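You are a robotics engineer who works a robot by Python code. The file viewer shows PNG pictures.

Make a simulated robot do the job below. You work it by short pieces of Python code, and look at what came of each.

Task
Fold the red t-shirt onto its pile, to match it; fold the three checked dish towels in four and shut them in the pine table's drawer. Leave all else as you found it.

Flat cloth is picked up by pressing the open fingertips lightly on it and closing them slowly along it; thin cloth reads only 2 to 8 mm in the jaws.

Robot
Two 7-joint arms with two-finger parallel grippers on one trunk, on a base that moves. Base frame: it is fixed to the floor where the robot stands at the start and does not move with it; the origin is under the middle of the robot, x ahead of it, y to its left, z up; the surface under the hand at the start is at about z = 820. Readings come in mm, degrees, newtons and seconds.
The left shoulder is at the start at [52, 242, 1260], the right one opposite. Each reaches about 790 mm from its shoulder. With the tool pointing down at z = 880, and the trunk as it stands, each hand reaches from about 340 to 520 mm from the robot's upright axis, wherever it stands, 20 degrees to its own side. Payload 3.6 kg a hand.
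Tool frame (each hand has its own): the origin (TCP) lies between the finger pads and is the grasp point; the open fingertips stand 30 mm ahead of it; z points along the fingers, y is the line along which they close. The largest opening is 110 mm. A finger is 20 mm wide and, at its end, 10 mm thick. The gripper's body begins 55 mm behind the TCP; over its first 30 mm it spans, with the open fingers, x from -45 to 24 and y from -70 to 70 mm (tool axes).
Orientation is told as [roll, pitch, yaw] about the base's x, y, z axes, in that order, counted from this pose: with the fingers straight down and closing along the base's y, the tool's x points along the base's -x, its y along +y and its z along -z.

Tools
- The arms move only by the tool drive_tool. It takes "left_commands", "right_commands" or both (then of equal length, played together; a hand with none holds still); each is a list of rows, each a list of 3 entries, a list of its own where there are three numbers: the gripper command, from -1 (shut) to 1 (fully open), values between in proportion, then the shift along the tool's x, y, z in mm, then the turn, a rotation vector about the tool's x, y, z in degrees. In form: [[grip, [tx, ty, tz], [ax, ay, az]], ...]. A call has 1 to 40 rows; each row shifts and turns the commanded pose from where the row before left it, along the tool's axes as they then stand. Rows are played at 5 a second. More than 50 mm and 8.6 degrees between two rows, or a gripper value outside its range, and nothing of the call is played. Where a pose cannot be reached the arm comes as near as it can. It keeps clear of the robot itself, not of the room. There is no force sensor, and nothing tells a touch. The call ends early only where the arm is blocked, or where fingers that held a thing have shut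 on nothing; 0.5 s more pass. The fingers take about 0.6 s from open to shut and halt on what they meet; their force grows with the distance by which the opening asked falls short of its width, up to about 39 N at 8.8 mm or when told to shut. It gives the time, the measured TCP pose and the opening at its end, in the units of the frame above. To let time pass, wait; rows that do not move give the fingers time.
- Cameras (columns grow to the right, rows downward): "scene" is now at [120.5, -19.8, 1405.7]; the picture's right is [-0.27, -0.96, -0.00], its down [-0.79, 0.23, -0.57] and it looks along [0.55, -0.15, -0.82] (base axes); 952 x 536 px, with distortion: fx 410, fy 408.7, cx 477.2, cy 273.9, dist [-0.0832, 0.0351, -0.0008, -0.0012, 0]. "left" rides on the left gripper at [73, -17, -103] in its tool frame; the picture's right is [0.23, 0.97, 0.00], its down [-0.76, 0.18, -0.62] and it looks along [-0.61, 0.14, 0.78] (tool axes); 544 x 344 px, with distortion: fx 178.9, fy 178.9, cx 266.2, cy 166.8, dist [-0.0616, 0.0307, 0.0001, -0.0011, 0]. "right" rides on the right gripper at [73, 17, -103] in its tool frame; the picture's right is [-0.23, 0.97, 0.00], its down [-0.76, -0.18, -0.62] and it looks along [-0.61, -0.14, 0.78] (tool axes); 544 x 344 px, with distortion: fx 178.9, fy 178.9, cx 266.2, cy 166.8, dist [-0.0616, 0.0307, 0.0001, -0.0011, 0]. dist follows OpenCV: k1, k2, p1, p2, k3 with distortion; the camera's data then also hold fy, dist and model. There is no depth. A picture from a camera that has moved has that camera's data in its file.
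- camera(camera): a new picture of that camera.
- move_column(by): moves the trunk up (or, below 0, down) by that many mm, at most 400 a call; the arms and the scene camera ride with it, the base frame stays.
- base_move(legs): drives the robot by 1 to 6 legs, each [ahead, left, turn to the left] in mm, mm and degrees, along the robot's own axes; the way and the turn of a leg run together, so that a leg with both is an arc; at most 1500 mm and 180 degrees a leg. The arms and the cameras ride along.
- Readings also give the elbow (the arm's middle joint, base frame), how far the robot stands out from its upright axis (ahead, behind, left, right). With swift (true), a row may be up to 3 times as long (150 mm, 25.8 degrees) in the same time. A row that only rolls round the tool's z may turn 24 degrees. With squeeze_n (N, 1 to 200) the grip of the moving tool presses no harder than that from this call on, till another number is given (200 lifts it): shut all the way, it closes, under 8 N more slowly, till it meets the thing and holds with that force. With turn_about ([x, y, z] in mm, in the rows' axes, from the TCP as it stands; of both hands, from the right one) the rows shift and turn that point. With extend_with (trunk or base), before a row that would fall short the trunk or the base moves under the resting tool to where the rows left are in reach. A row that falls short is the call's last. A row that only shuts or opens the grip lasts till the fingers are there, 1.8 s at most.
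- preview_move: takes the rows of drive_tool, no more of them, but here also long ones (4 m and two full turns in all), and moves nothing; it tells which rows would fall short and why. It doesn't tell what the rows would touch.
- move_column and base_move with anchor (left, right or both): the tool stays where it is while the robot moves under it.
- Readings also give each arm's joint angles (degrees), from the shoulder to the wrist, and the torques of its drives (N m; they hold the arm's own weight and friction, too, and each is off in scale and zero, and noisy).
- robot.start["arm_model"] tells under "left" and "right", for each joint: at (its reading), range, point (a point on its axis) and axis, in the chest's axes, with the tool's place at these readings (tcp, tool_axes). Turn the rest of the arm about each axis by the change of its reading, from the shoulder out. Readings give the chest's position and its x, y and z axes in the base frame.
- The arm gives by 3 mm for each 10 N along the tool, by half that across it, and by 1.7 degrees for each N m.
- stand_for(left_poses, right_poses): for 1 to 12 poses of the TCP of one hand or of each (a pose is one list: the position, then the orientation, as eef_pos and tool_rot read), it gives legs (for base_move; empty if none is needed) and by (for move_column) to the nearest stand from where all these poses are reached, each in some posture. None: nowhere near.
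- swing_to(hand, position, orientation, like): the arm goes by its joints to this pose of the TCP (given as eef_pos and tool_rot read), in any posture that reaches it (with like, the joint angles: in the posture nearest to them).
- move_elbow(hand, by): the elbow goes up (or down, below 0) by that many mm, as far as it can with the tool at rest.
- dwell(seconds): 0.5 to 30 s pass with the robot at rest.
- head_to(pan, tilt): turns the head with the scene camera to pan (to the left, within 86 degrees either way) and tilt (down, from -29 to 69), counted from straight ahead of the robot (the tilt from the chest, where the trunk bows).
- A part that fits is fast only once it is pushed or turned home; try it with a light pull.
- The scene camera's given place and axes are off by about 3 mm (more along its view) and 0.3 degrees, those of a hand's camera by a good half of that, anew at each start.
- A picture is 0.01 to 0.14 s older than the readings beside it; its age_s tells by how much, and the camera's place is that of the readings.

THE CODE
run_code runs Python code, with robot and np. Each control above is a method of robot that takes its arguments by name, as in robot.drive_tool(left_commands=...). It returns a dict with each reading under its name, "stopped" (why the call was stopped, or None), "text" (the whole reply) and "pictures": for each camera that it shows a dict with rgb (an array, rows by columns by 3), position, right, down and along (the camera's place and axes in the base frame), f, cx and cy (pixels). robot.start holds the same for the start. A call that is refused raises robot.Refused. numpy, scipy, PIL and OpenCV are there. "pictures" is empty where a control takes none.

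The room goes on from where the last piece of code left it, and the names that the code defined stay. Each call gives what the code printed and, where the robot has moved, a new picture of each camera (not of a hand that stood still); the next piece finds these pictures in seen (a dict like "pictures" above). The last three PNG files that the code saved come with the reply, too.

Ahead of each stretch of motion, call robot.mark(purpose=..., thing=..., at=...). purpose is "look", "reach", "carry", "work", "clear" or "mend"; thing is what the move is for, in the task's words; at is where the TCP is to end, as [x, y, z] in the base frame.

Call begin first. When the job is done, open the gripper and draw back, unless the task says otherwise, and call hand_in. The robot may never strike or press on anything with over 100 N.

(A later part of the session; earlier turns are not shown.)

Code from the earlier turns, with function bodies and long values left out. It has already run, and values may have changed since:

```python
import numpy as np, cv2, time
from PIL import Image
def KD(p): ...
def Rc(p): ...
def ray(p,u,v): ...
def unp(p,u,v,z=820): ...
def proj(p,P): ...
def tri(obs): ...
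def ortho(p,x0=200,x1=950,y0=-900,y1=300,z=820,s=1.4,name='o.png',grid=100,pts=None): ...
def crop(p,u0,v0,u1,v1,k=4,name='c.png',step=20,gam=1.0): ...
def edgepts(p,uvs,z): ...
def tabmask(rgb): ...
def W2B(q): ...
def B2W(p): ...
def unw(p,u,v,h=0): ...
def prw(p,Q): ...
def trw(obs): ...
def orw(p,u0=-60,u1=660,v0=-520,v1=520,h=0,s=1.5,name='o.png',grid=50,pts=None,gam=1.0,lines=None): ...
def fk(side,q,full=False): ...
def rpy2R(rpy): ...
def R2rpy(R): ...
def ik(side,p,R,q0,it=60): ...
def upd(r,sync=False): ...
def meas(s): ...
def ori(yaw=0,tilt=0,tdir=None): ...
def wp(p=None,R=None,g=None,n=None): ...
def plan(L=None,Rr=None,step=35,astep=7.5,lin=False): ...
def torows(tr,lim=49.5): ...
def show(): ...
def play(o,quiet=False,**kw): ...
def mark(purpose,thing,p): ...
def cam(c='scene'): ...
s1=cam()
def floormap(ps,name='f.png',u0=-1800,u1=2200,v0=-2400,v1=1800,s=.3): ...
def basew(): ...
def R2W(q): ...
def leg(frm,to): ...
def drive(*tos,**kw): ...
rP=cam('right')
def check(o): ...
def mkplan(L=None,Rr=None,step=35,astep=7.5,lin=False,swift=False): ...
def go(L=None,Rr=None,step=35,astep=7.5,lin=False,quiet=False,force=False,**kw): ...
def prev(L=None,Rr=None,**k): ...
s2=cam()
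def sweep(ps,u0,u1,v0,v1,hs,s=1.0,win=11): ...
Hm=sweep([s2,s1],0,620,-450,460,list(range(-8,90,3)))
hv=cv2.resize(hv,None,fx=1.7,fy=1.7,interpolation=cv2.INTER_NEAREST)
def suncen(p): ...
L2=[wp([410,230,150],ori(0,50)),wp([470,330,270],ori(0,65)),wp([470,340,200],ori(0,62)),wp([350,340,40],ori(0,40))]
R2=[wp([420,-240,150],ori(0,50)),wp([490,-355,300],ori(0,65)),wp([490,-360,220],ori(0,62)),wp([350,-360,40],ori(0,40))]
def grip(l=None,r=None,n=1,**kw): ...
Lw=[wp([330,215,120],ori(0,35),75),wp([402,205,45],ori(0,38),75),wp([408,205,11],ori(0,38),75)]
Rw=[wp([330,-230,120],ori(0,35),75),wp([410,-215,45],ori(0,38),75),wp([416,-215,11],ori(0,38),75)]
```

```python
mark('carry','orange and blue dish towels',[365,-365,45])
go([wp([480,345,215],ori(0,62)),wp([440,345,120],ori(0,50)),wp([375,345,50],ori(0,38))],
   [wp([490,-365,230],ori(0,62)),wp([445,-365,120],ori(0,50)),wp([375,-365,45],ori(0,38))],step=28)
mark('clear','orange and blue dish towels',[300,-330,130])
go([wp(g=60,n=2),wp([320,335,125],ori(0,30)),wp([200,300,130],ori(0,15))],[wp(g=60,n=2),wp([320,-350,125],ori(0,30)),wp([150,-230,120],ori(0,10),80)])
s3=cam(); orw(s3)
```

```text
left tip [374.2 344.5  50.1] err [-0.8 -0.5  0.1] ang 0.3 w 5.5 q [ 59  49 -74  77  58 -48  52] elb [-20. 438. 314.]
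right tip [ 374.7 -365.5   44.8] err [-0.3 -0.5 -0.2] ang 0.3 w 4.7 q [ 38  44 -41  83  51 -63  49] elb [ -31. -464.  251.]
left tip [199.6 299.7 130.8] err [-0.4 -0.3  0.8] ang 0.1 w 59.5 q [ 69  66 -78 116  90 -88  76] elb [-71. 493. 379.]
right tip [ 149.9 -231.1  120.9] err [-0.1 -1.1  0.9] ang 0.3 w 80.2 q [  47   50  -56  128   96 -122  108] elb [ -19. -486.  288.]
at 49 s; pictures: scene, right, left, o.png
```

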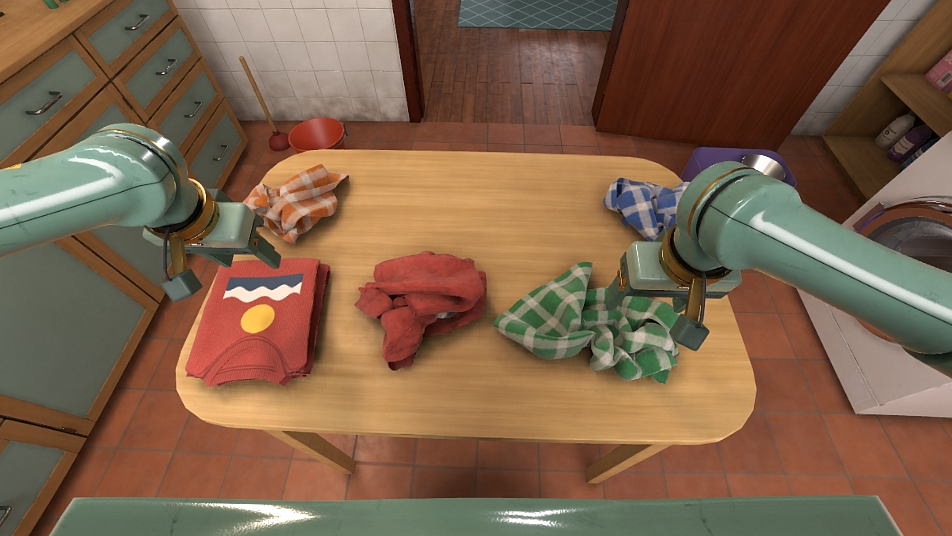

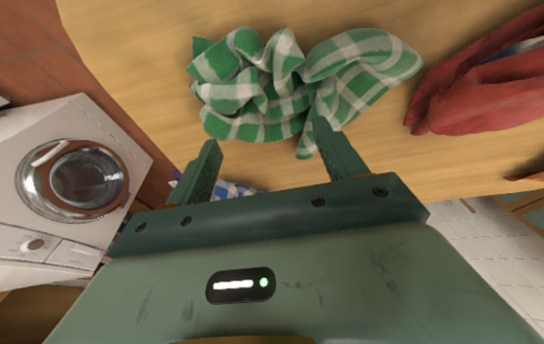

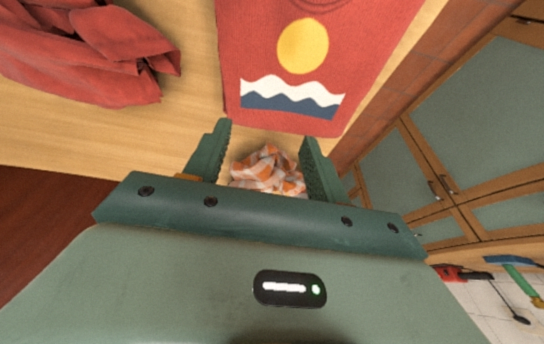

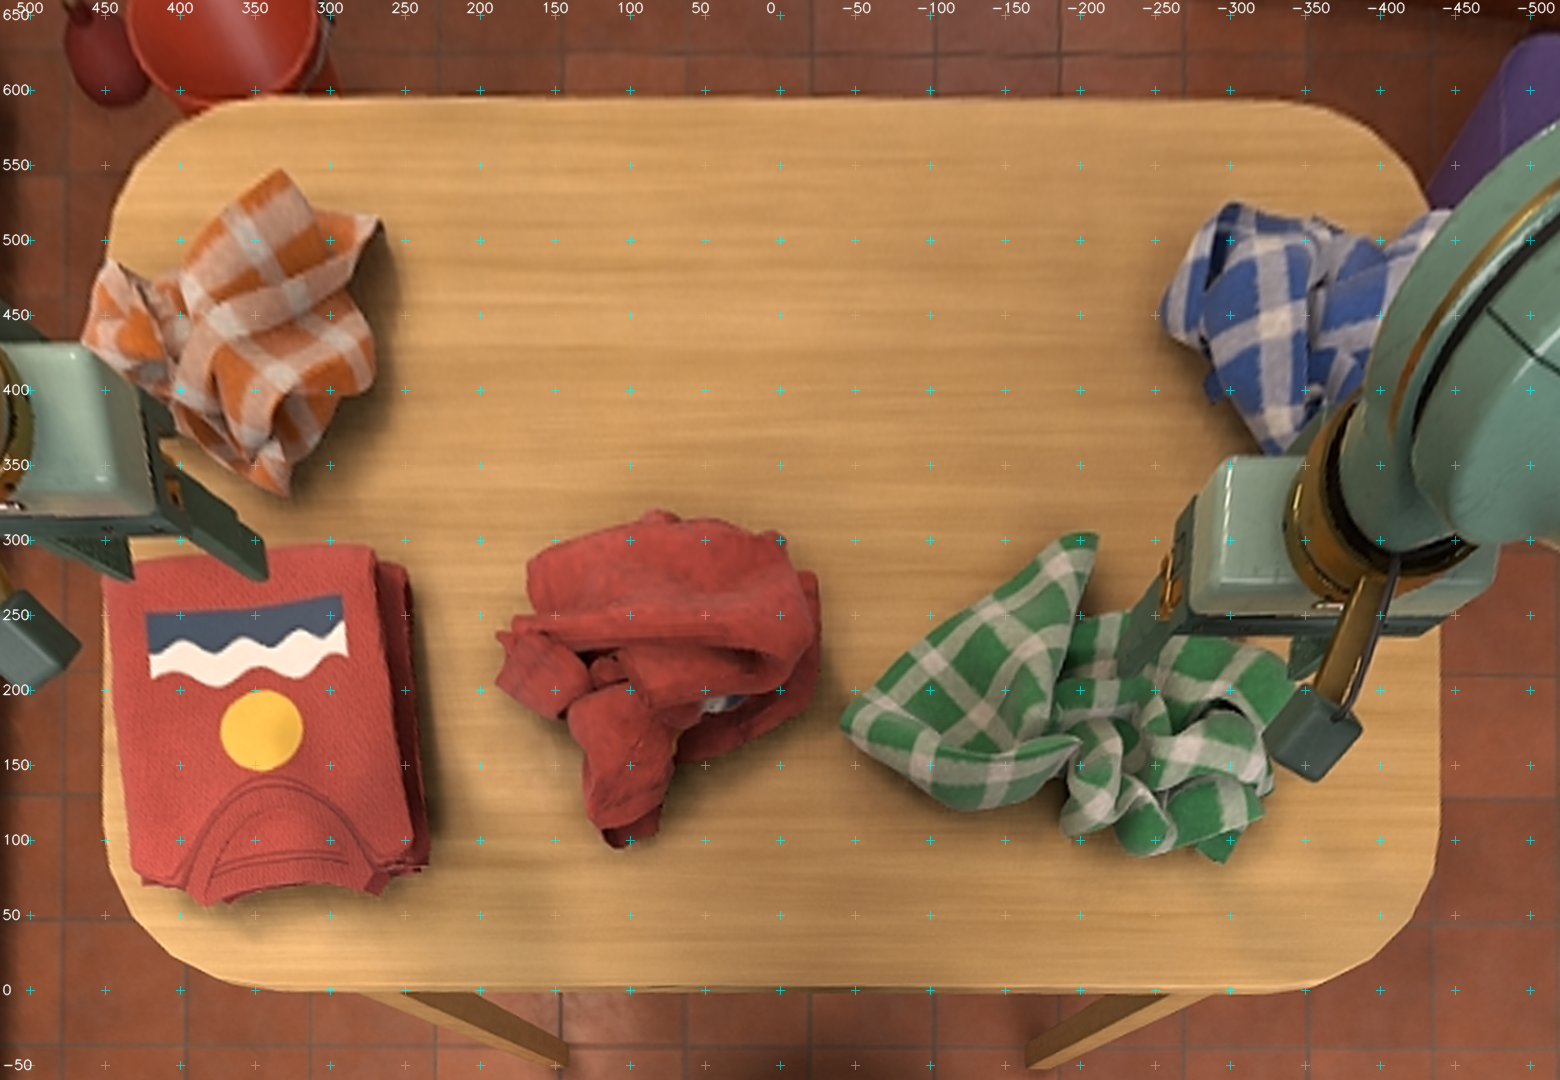

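```python
Rw=[wp([150,-195,50],ori(0,10),80),wp([150,-192,10],ori(0,10),80)]
mark('reach','green dish towel',Rw[-1]['p'])
go(None,Rw)
grip(None,0,n=4)
mark('carry','green dish towel',[130,-360,45])
go(None,[wp([170,-200,130],ori(0,20)),wp([250,-330,260],ori(0,30)),wp([250,-365,200],ori(0,30)),wp([200,-365,110],ori(0,20)),wp([130,-360,45],ori(0,10))],step=32)
```

```text
left tip [199.  300.5 130.9] err [-1.   0.5  0.9] ang 0.2 w 59.5 q [ 69  66 -78 116  90 -89  76] elb [-71. 494. 379.]
right tip [ 149.9 -191.6   13.2] err [-0.1  0.4  3.2] ang 0.5 w 80.0 q [  35   39  -60  115   72 -110   98] elb [ -37. -441.  225.]
left tip [199.6 299.8 131. ] err [-0.4 -0.2  1. ] ang 0.2 w 59.5 q [ 69  66 -78 116  90 -89  76] elb [-71. 494. 379.]
right tip [ 149.7 -192.7   10.3] err [-0.3 -0.7  0.3] ang 0.1 w 3.9 q [  35   39  -60  115   72 -110   98] elb [ -37. -441.  224.]
left tip [199.7 299.7 130.9] err [-0.3 -0.3  0.9] ang 0.2 w 59.5 q [ 69  66 -78 116  90 -88  76] elb [-71. 493. 379.]
right tip [ 129.6 -360.4   45.2] err [-0.4 -0.4  0.2] ang 0.2 w 3.4 q [ 18  68 -39 122  78 -90  74] elb [-123. -548.  315.]
at 67 s; pictures: scene, right
```

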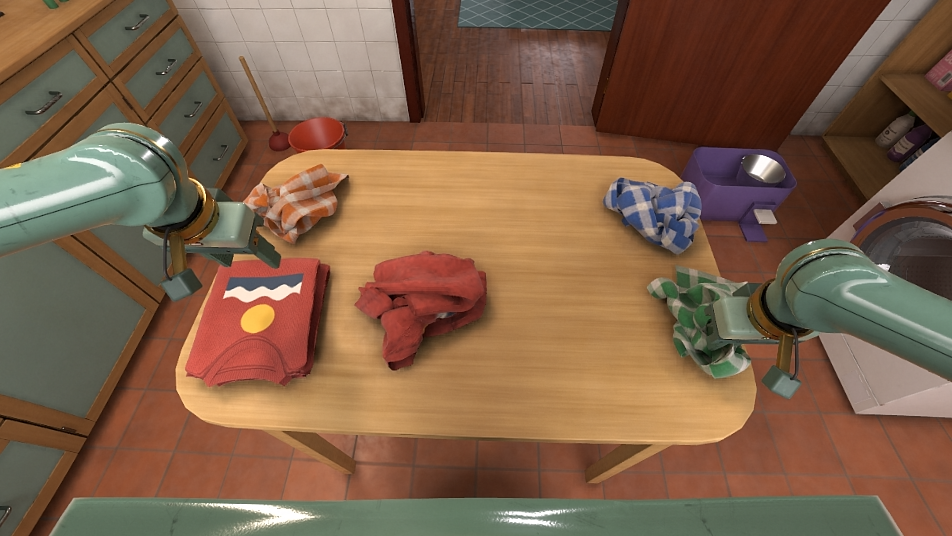

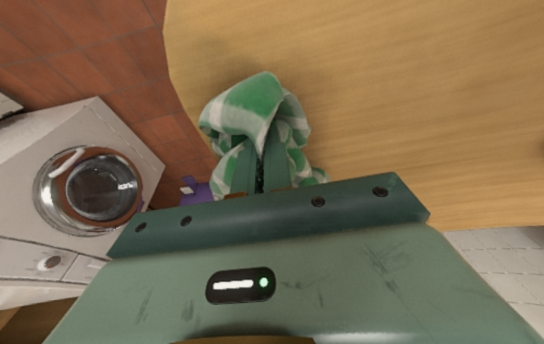

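```python
mark('reach','red t-shirt',[150,-20,120])
go([wp(),wp(),wp([190,185,125],ori(-15,8),55)],[wp(g=55,n=2),wp([135,-345,125],ori(0,10)),wp([150,-10,125],ori(35,8),55)])
l3=cam('left'); r3=cam('right'); s4=cam()
def crop180(p,u0,v0,u1,v1,k=5,name='c.png',step=20,gam=1.0):
    im=p['rgb'][v0:v1,u0:u1]
    if gam!=1: im=(255*(im/255.)**gam).astype(np.uint8)
    im=cv2.resize(im[::-1,::-1],None,fx=k,fy=k,interpolation=cv2.INTER_CUBIC).copy()
    for u in range((u0//step+1)*step,u1,step):
        c=int((u1-u-.5)*k); cv2.line(im,(c,0),(c,6),(255,255,0),1); cv2.putText(im,str(u),(c-10,18),0,.38,(255,255,0),1,cv2.LINE_AA)
    for v in range((v0//step+1)*step,v1,step):
        r=int((v1-v-.5)*k); cv2.line(im,(0,r),(6,r),(255,255,0),1); cv2.putText(im,str(v),(8,r+4),0,.38,(255,255,0),1,cv2.LINE_AA)
    Image.fromarray(im).save(name)
crop180(l3,60,0,380,190,5,'l.png',gam=.8); crop180(r3,170,0,490,190,5,'r.png',gam=.8)
```

```text
left tip [190.1 185.3 124.9] err [ 0.1  0.3 -0.1] ang 0.2 w 56.5 q [ 75  49 -83 114  98 -99  79] elb [  7. 437. 363.]
right tip [150.1 -10.5 124.6] err [ 0.1 -0.5 -0.4] ang 0.4 w 55.4 q [  56   12  -66  107   98 -134   96] elb [  64. -297.  253.]
at 71 s; pictures: scene, right, left, l.png, r.png
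```

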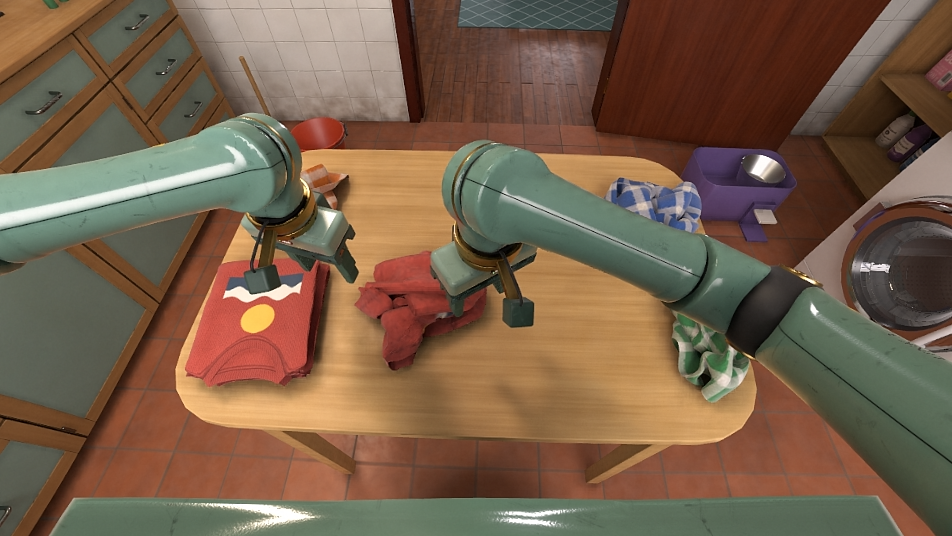

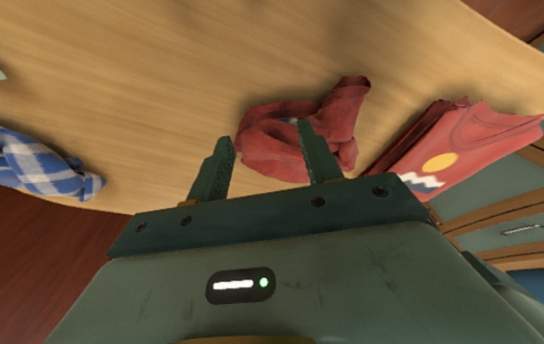

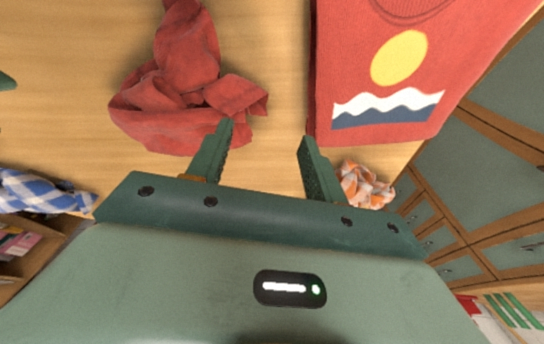

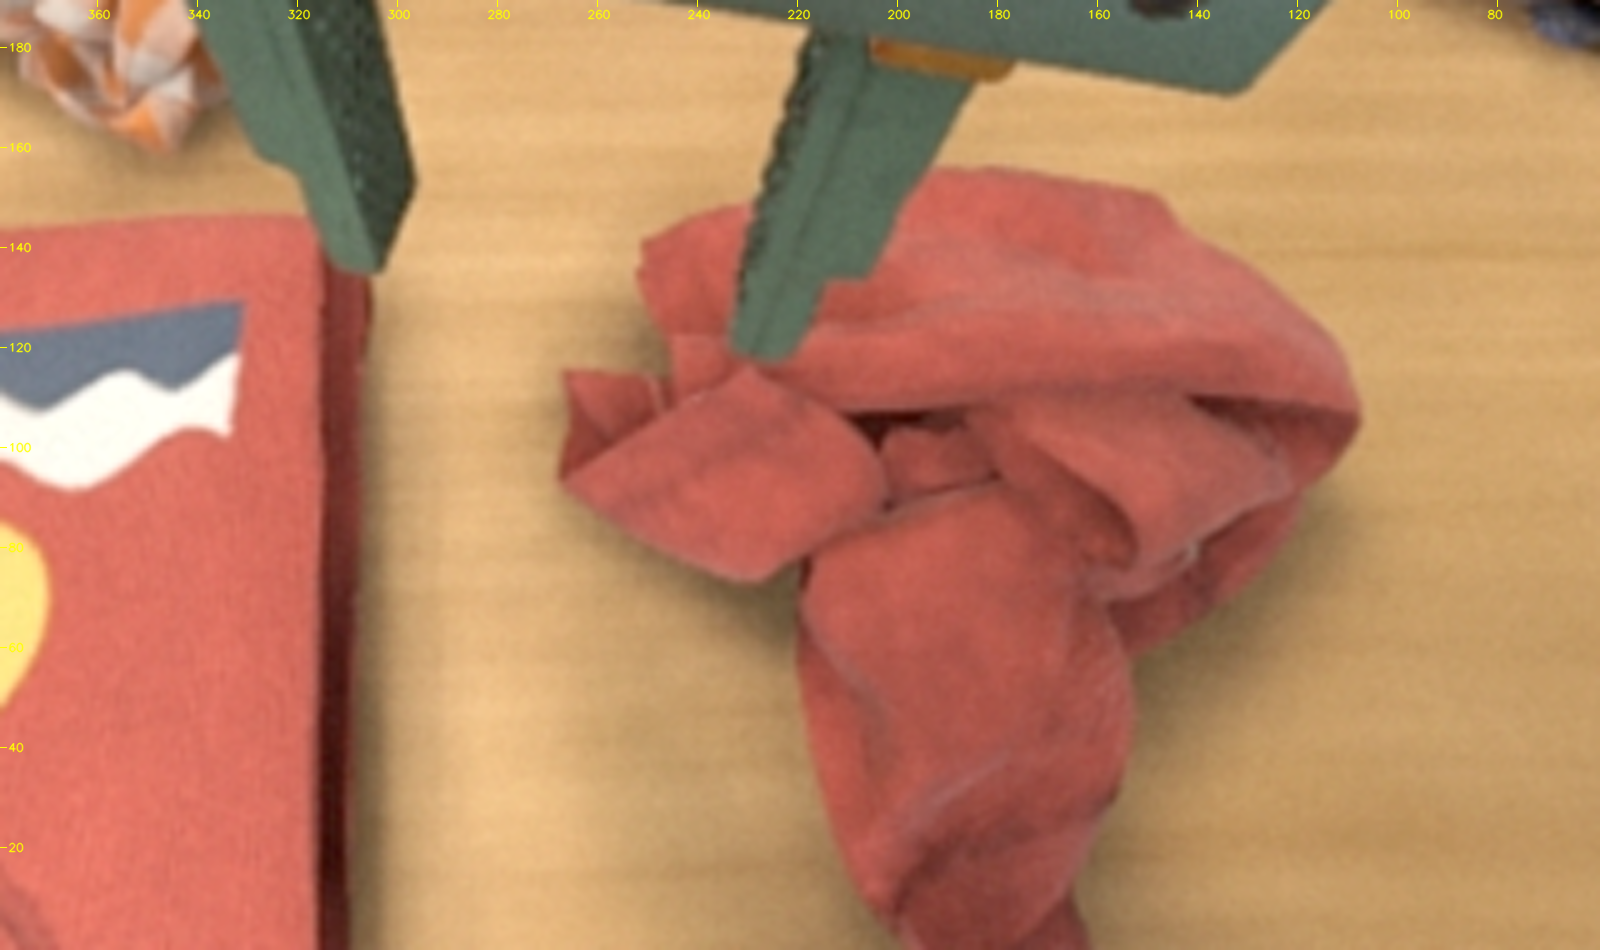

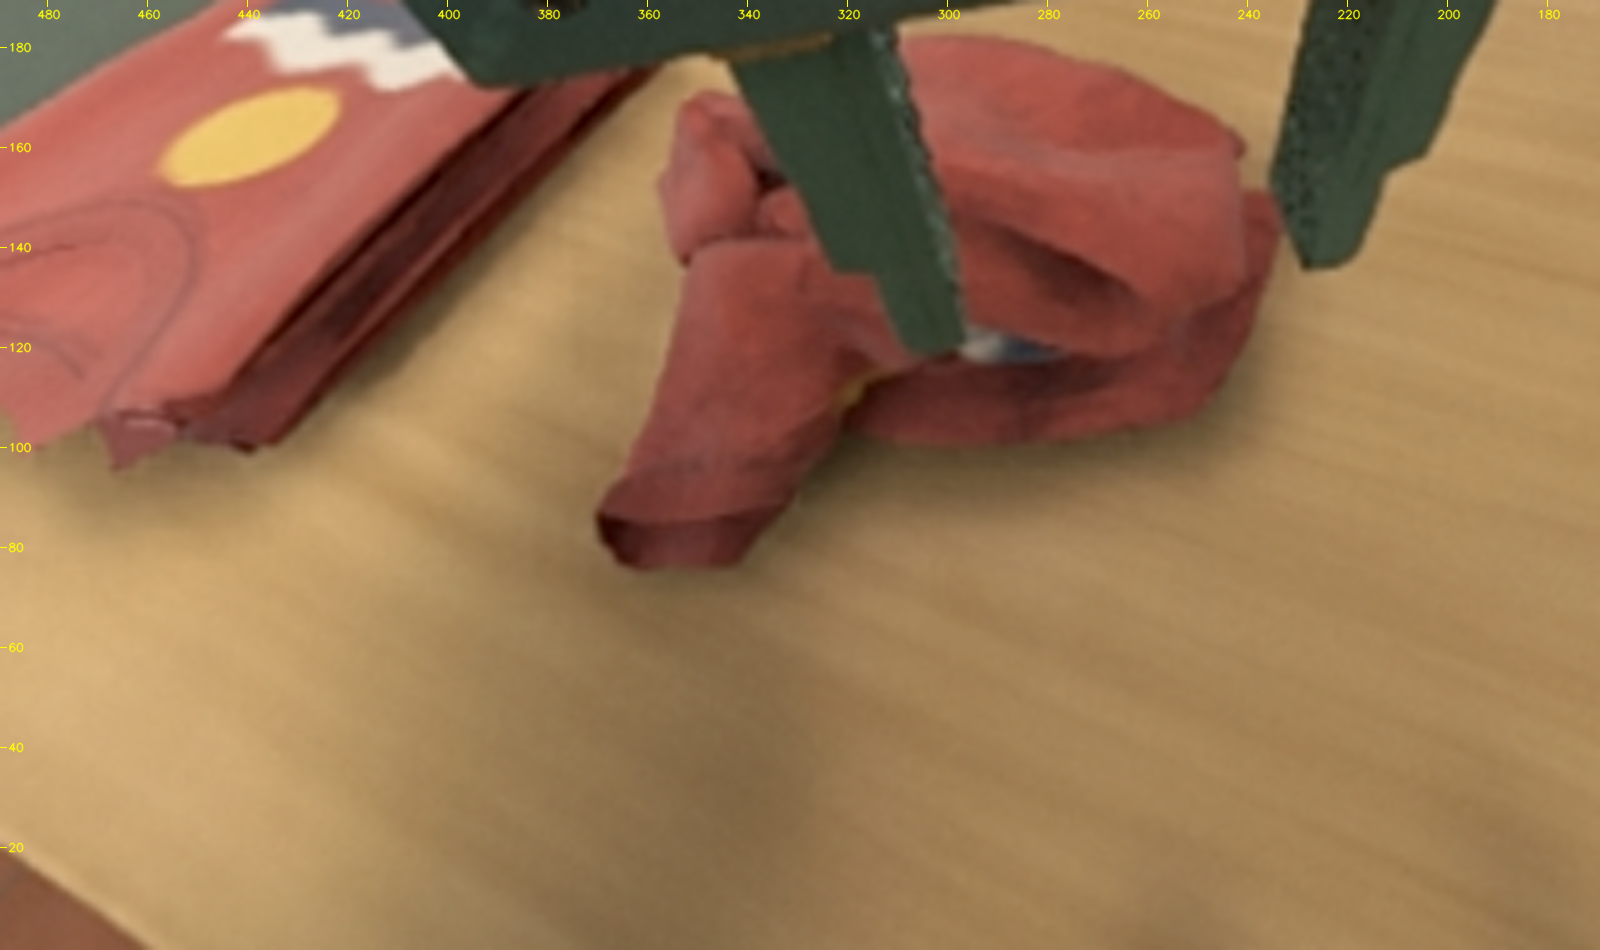

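```python
for n,o in dict(A1=[(s2,354,304),(l3,268,95),(s1,517,270)],A2=[(s2,358,287),(l3,267,116),(s1,517.5,256)],A3=[(s2,372,286),(l3,229,117),(s1,545,251)],A4=[(s2,375,318),(l3,229,73),(s1,546,282)],A5=[(s2,392,303),(l3,202,95),(s1,564,266)],
  B1=[(s2,383,356),(r3,370,86),(s1,558,314)],B2=[(s2,412,362),(r3,342,77),(s1,585,321)],B3=[(s2,394,370),(r3,362,76),(s1,570,326)],B4=[(s2,415,352),(r3,333,89)],B5=[(s2,381,318),(l3,219,70),(s1,552,283)],B6=[(s2,408,306),(l3,180,94),(s1,581,267)],B7=[(s2,423,332),(l3,153,55),(s1,594,293)]).items(): print(n,*trw(o))
```

```text
A1 [203.3 186.5   7.3] [2.3 3.9 1.8]
A2 [231.9 184.2  12.5] [1.5 4.3 2.8]
A3 [200.4 144.4  67. ] [0.7 4.5 4. ]
A4 [167.6 142.   25.2] [1.1 3.5 2.7]
A5 [180.9 113.8  51.8] [0.8 4.  3.4]
B1 [107.6 125.4  12.5] [3.3 6.5 4.4]
B2 [106.2  83.    2.5] [1.6 2.4 2.3]
B3 [ 95.2 108.5   1.7] [2.  1.9 0.2]
B4 [122.2  78.6   9.6] [2. 2.]
B5 [164.2 132.1  28.5] [1.8 3.1 3.7]
B6 [177.1  88.5  53.3] [2.1 4.  2. ]
B7 [143.4  65.3  31.2] [0.3 4.9 4.9]
at 71 s; pictures: none, as the robot has not moved
```

```python
Lw=[wp([208,195,75],ori(-100,25),70),wp([204,170,8],ori(-100,25),70)]
Rw=[wp([105,95,75],ori(15,25),75),wp([122,102,8],ori(15,25),75)]
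prev(Lw,Rw)
L2=[wp([215,185,120],ori(-95,30)),wp([280,190,330],ori(-80,50,-60)),wp([300,180,480],ori(-70,70,-45))]
R2=[wp([140,40,120],ori(45,30)),wp([260,-130,330],ori(75,50,60)),wp([300,-230,480],ori(70,70,45))]
prev(Lw+L2,Rw+R2)
```

```text
15 rows: every row is in reach
35 rows: every row is in reach
at 71 s; pictures: scene
```

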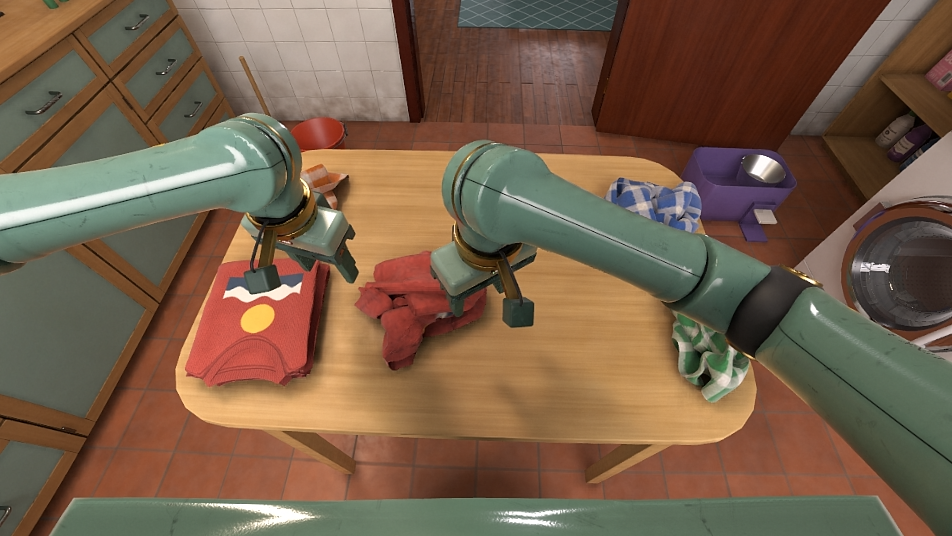

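```python
mark('reach','red t-shirt',Rw[-1]['p'])
go(Lw,Rw)
l4=cam('left'); r4=cam('right')
crop180(l4,110,0,430,200,4,'l.png',gam=.8); crop180(r4,110,0,430,200,4,'r.png',gam=.8)
```

```text
left tip [203.5 170.2   8. ] err [-0.5  0.2  0. ] ang 0.3 w 69.5 q [ 53  43 -70  85 108 -80 -46] elb [-17. 412. 282.]
right tip [123.7 101.4   8.3] err [ 1.7 -0.6  0.3] ang 0.3 w 75.3 q [  47   -4  -87   89   51 -106  110] elb [  21. -212.  210.]
at 75 s; pictures: scene, right, left, l.png, r.png
```

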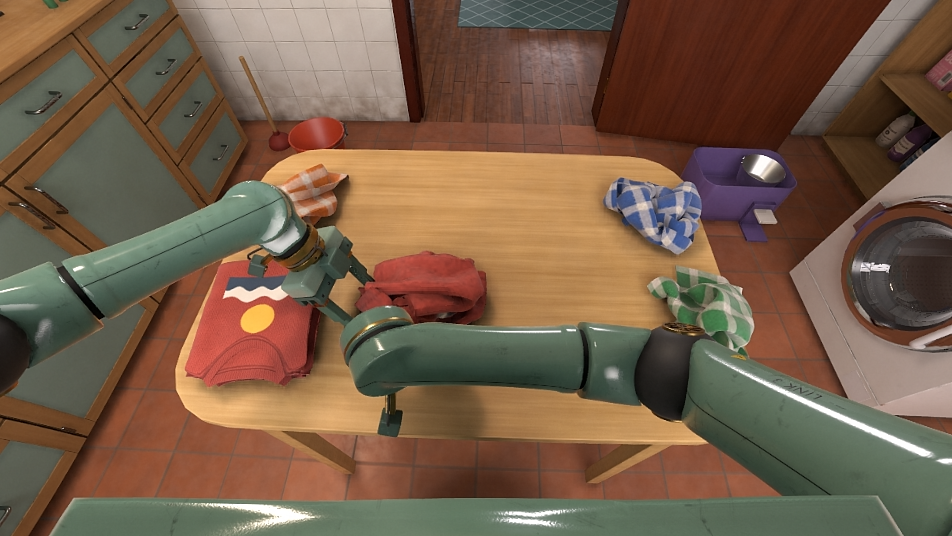

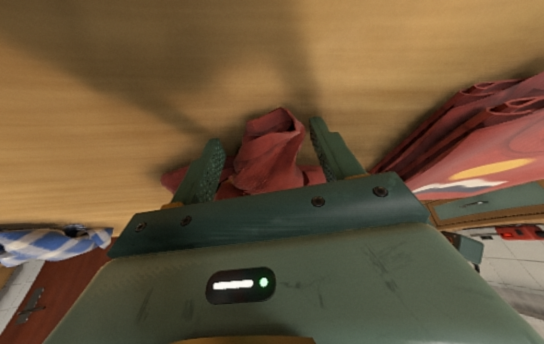

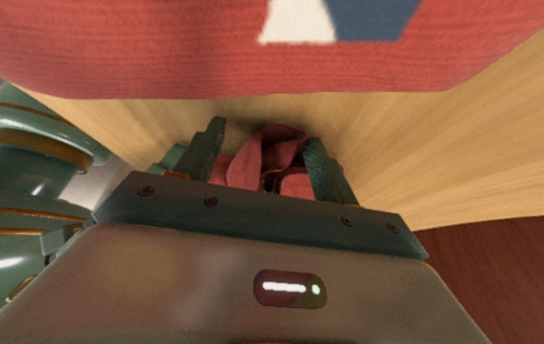

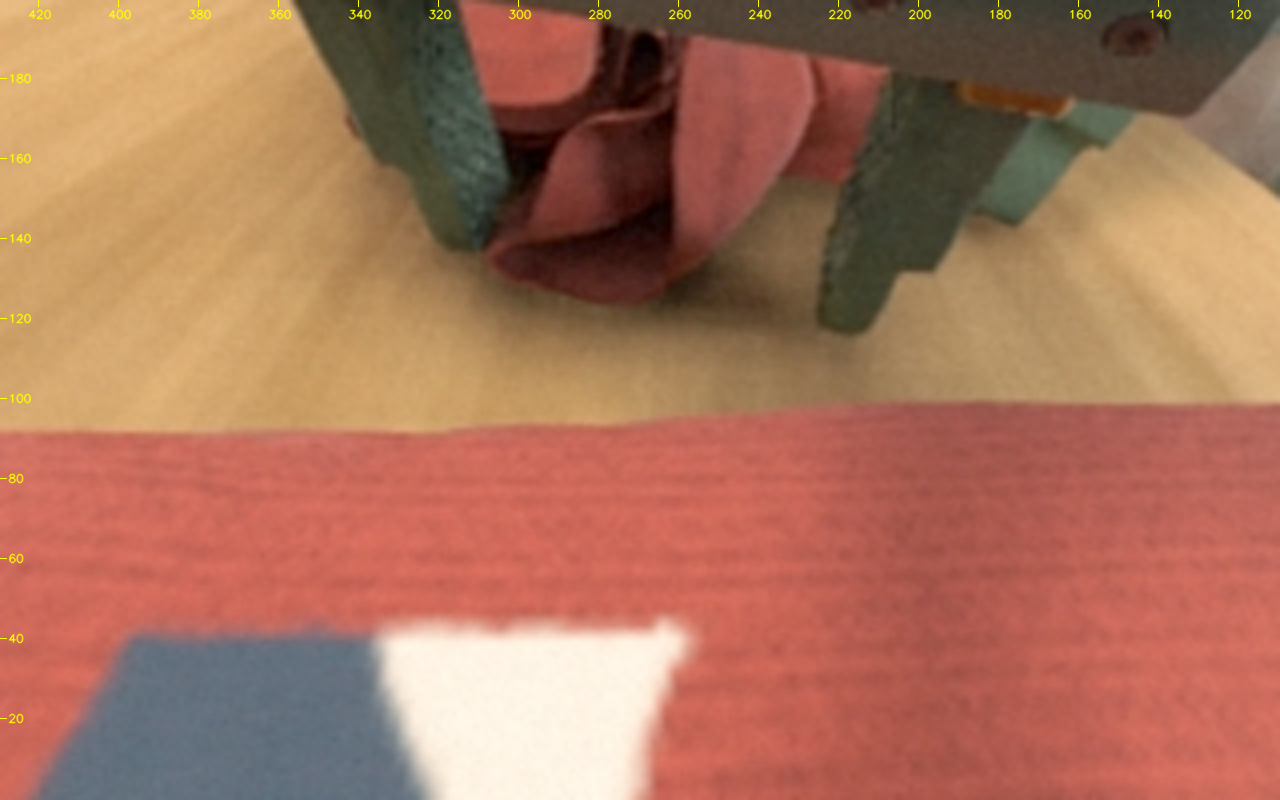

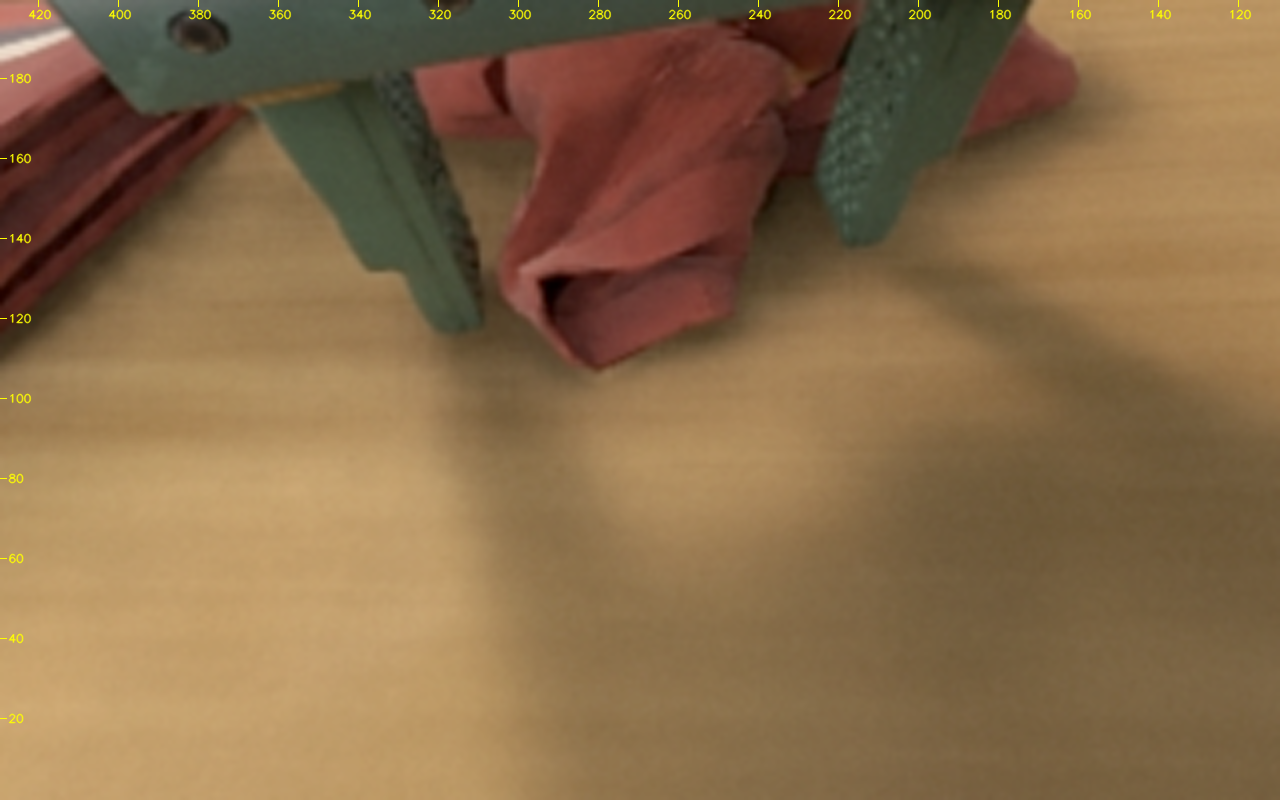

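```python
go([wp([204,168,5],None,50,n=1),wp(g=0,n=3)],[wp([124,102,5],None,55,n=1),wp(g=0,n=3)])
mark('work','red t-shirt',[300,-215,470])
L2=[wp([215,180,120],ori(-95,30)),wp([280,175,330],ori(-80,50,-60)),wp([300,155,470],ori(-70,70,-45))]
R2=[wp([140,40,120],ori(45,30)),wp([260,-130,330],ori(75,50,60)),wp([300,-215,470],ori(70,70,45))]
go(L2,R2)
```

```text
left tip [203.3 168.1   5.6] err [-0.7  0.1  0.6] ang 0.1 w 3.6 q [ 53  42 -70  84 107 -80 -47] elb [-15. 411. 280.]
right tip [123.6 103.8   8.1] err [-0.4  1.8  3.1] ang 0.5 w 4.8 q [  48   -4  -88   89   52 -106  110] elb [  23. -211.  212.]
STOPPED stopped in row 17 (right hand): the held thing left the tool; the commanded pose is now the measured one ["left joints allow a turn about the tool's z of: [160.0, -200.0]", "right joints allow a turn about the tool's z of: [170.0, -180.0]", 'trunk travel left (down, up): [-375.0, 388.0]', 'stopped in row 17 (right hand): the held thing left the tool; the commanded pose is now the measured one']
left tip [289.8 170.5 383.3] err [-10.2  15.5 -86.7] ang 14.8 w 3.5 q [ 73  59 -50 108 115 -66 -17] elb [-37. 477. 391.]
right tip [ 279.1 -165.1  383.1] err [-20.9  49.9 -86.9] ang 14.5 w 0.0 q [ 72  59 -50 118 104 -65   1] elb [  -4. -519.  389.]
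Traceback (most recent call last):
  File "code26", line 6, in <module>
    go(L2,R2)
    ~~^^^^^^^
  File "code15", line 21, in go
    return play(o,quiet,**kw)
  File "code7", line 70, in play
    print('STOPPED',r['stopped'],[l for l in r['text'].split('\n') if ':' not in l[:28] or 'short' in l]); show(); upd(r,True); raise RuntimeError('stopped')
                                                                                                                                ^^^^^^^^^^^^^^^^^^^^^^^^^^^^^
RuntimeError: stopped
at 85 s; pictures: scene, right, left
```

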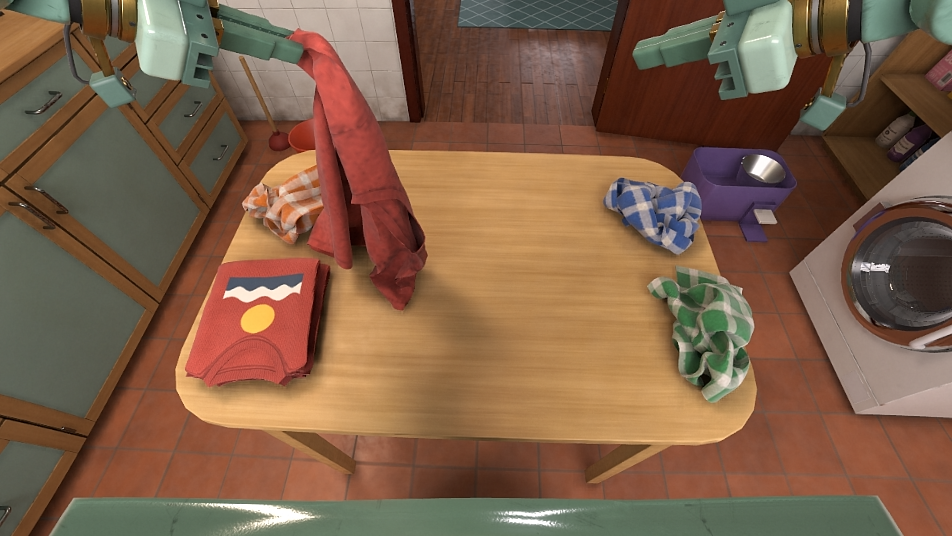

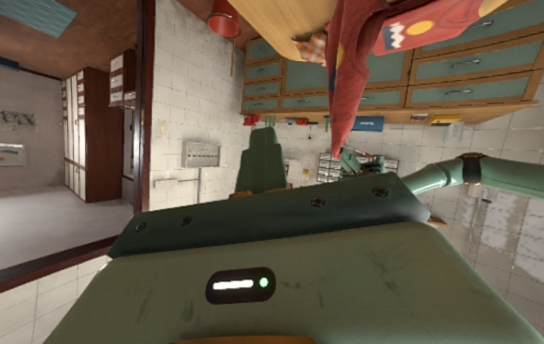

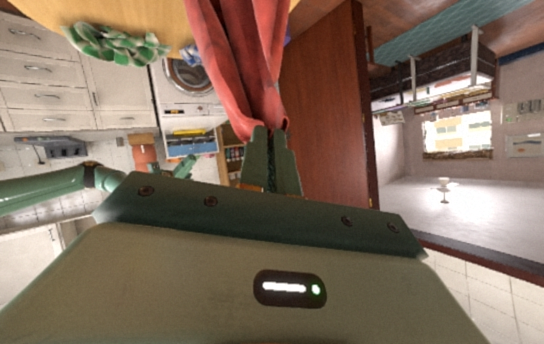

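```python
time.sleep(2)
s5=cam(); r5=cam('right'); l5=cam('left')
crop(s5,260,10,470,330,4,'c.png',20,gam=.75)
crop180(r5,270,0,450,190,6,'r.png',gam=.7)
```

```text
at 89 s; pictures: c.png, r.png
```

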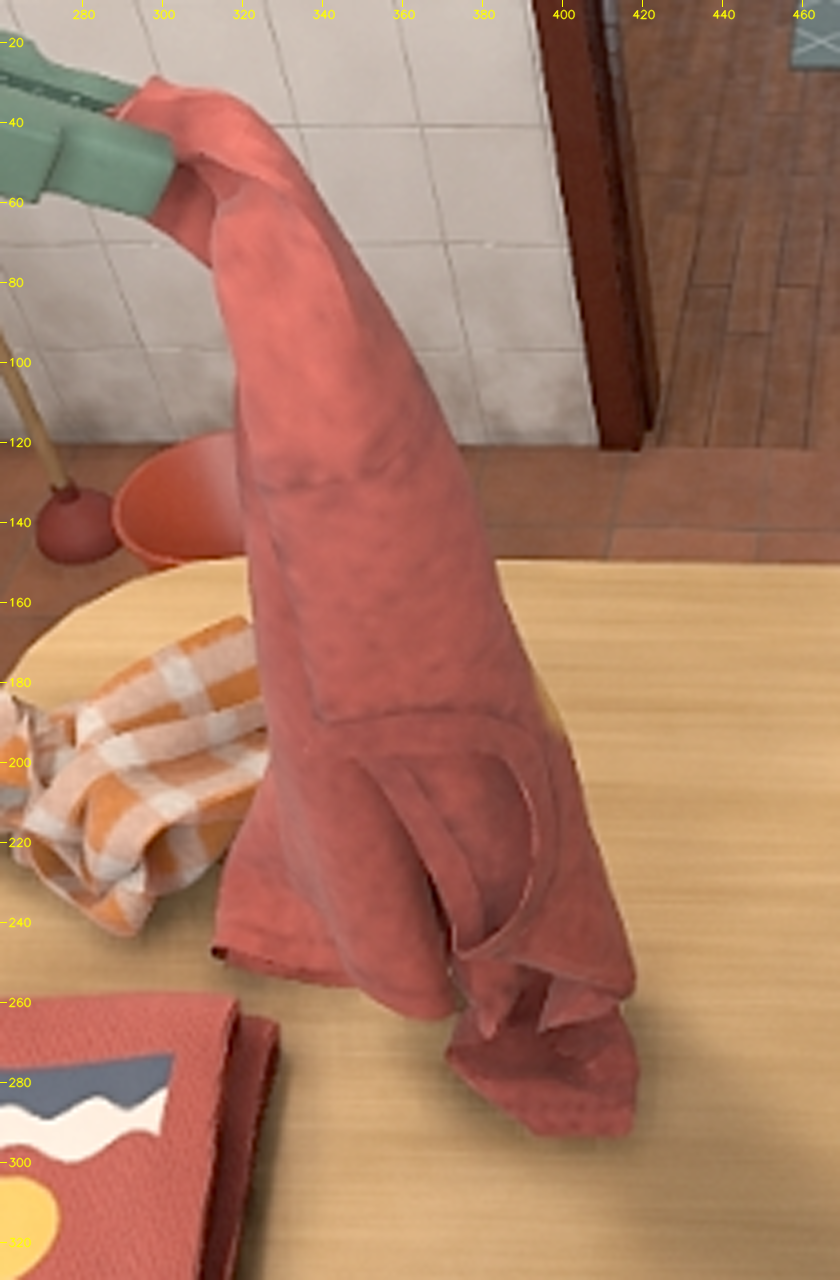

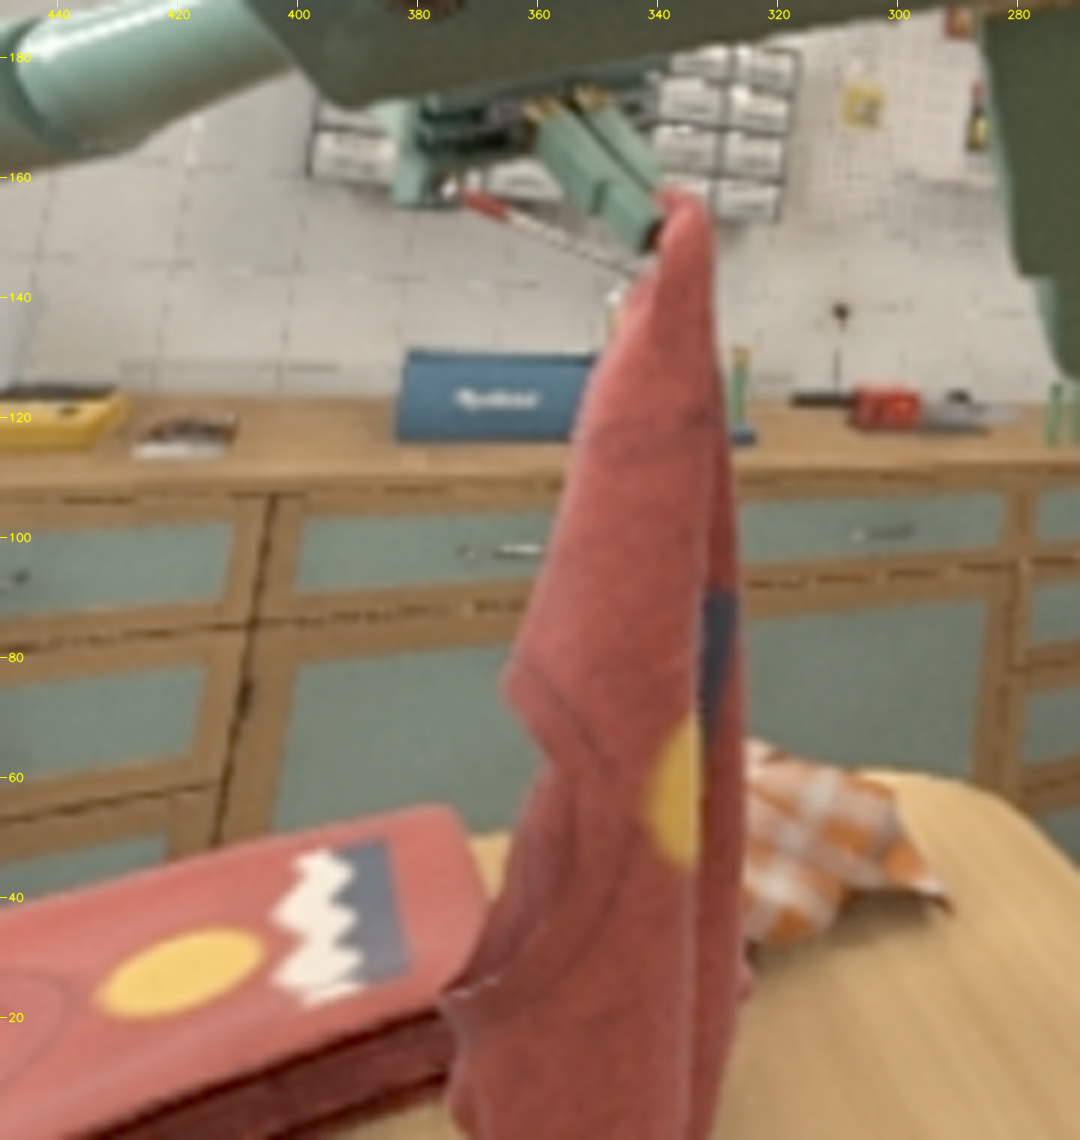

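```python
for n,o in dict(N1=[(s5,348,198),(r5,366,76)],N2=[(s5,374,247),(r5,376,22)],Sh=[(s5,327,131),(r5,355,113)]).items(): print(n,*trw(o))
Lw=[wp([310,110,480],ori(-55,62,-40)),wp([320,10,520],ori(-31,68,-25))]
Rw=[wp([220,-170,300],ori(60,70),30),wp([190,-130,215],ori(45,78),60)]
mark('mend','red t-shirt',Rw[-1]['p'])
go(Lw,Rw,step=30)
time.sleep(2.5)
s6=cam(); r6=cam('right')
crop(s6,350,0,600,300,4,'c.png',20,gam=.75)
crop180(r6,130,0,400,200,5,'r.png',gam=.7)
```

```text
N1 [244.9 153.9 208.5] [1. 1.]
N2 [240.7 139.5 108.7] [0.9 0.9]
Sh [260.9 159.  292.4] [4.5 4.5]
left tip [319.2   9.1 521.1] err [-0.8 -0.9  1.1] ang 0.4 w 3.5 q [100  29 -64 111  74 -88  74] elb [ 80. 351. 476.]
right tip [ 189.2 -131.   215.2] err [-0.8 -1.   0.2] ang 0.4 w 60.0 q [  5  51 -30 135  29 -26  28] elb [-151. -502.  234.]
at 94 s; pictures: scene, right, left, c.png, r.png
```

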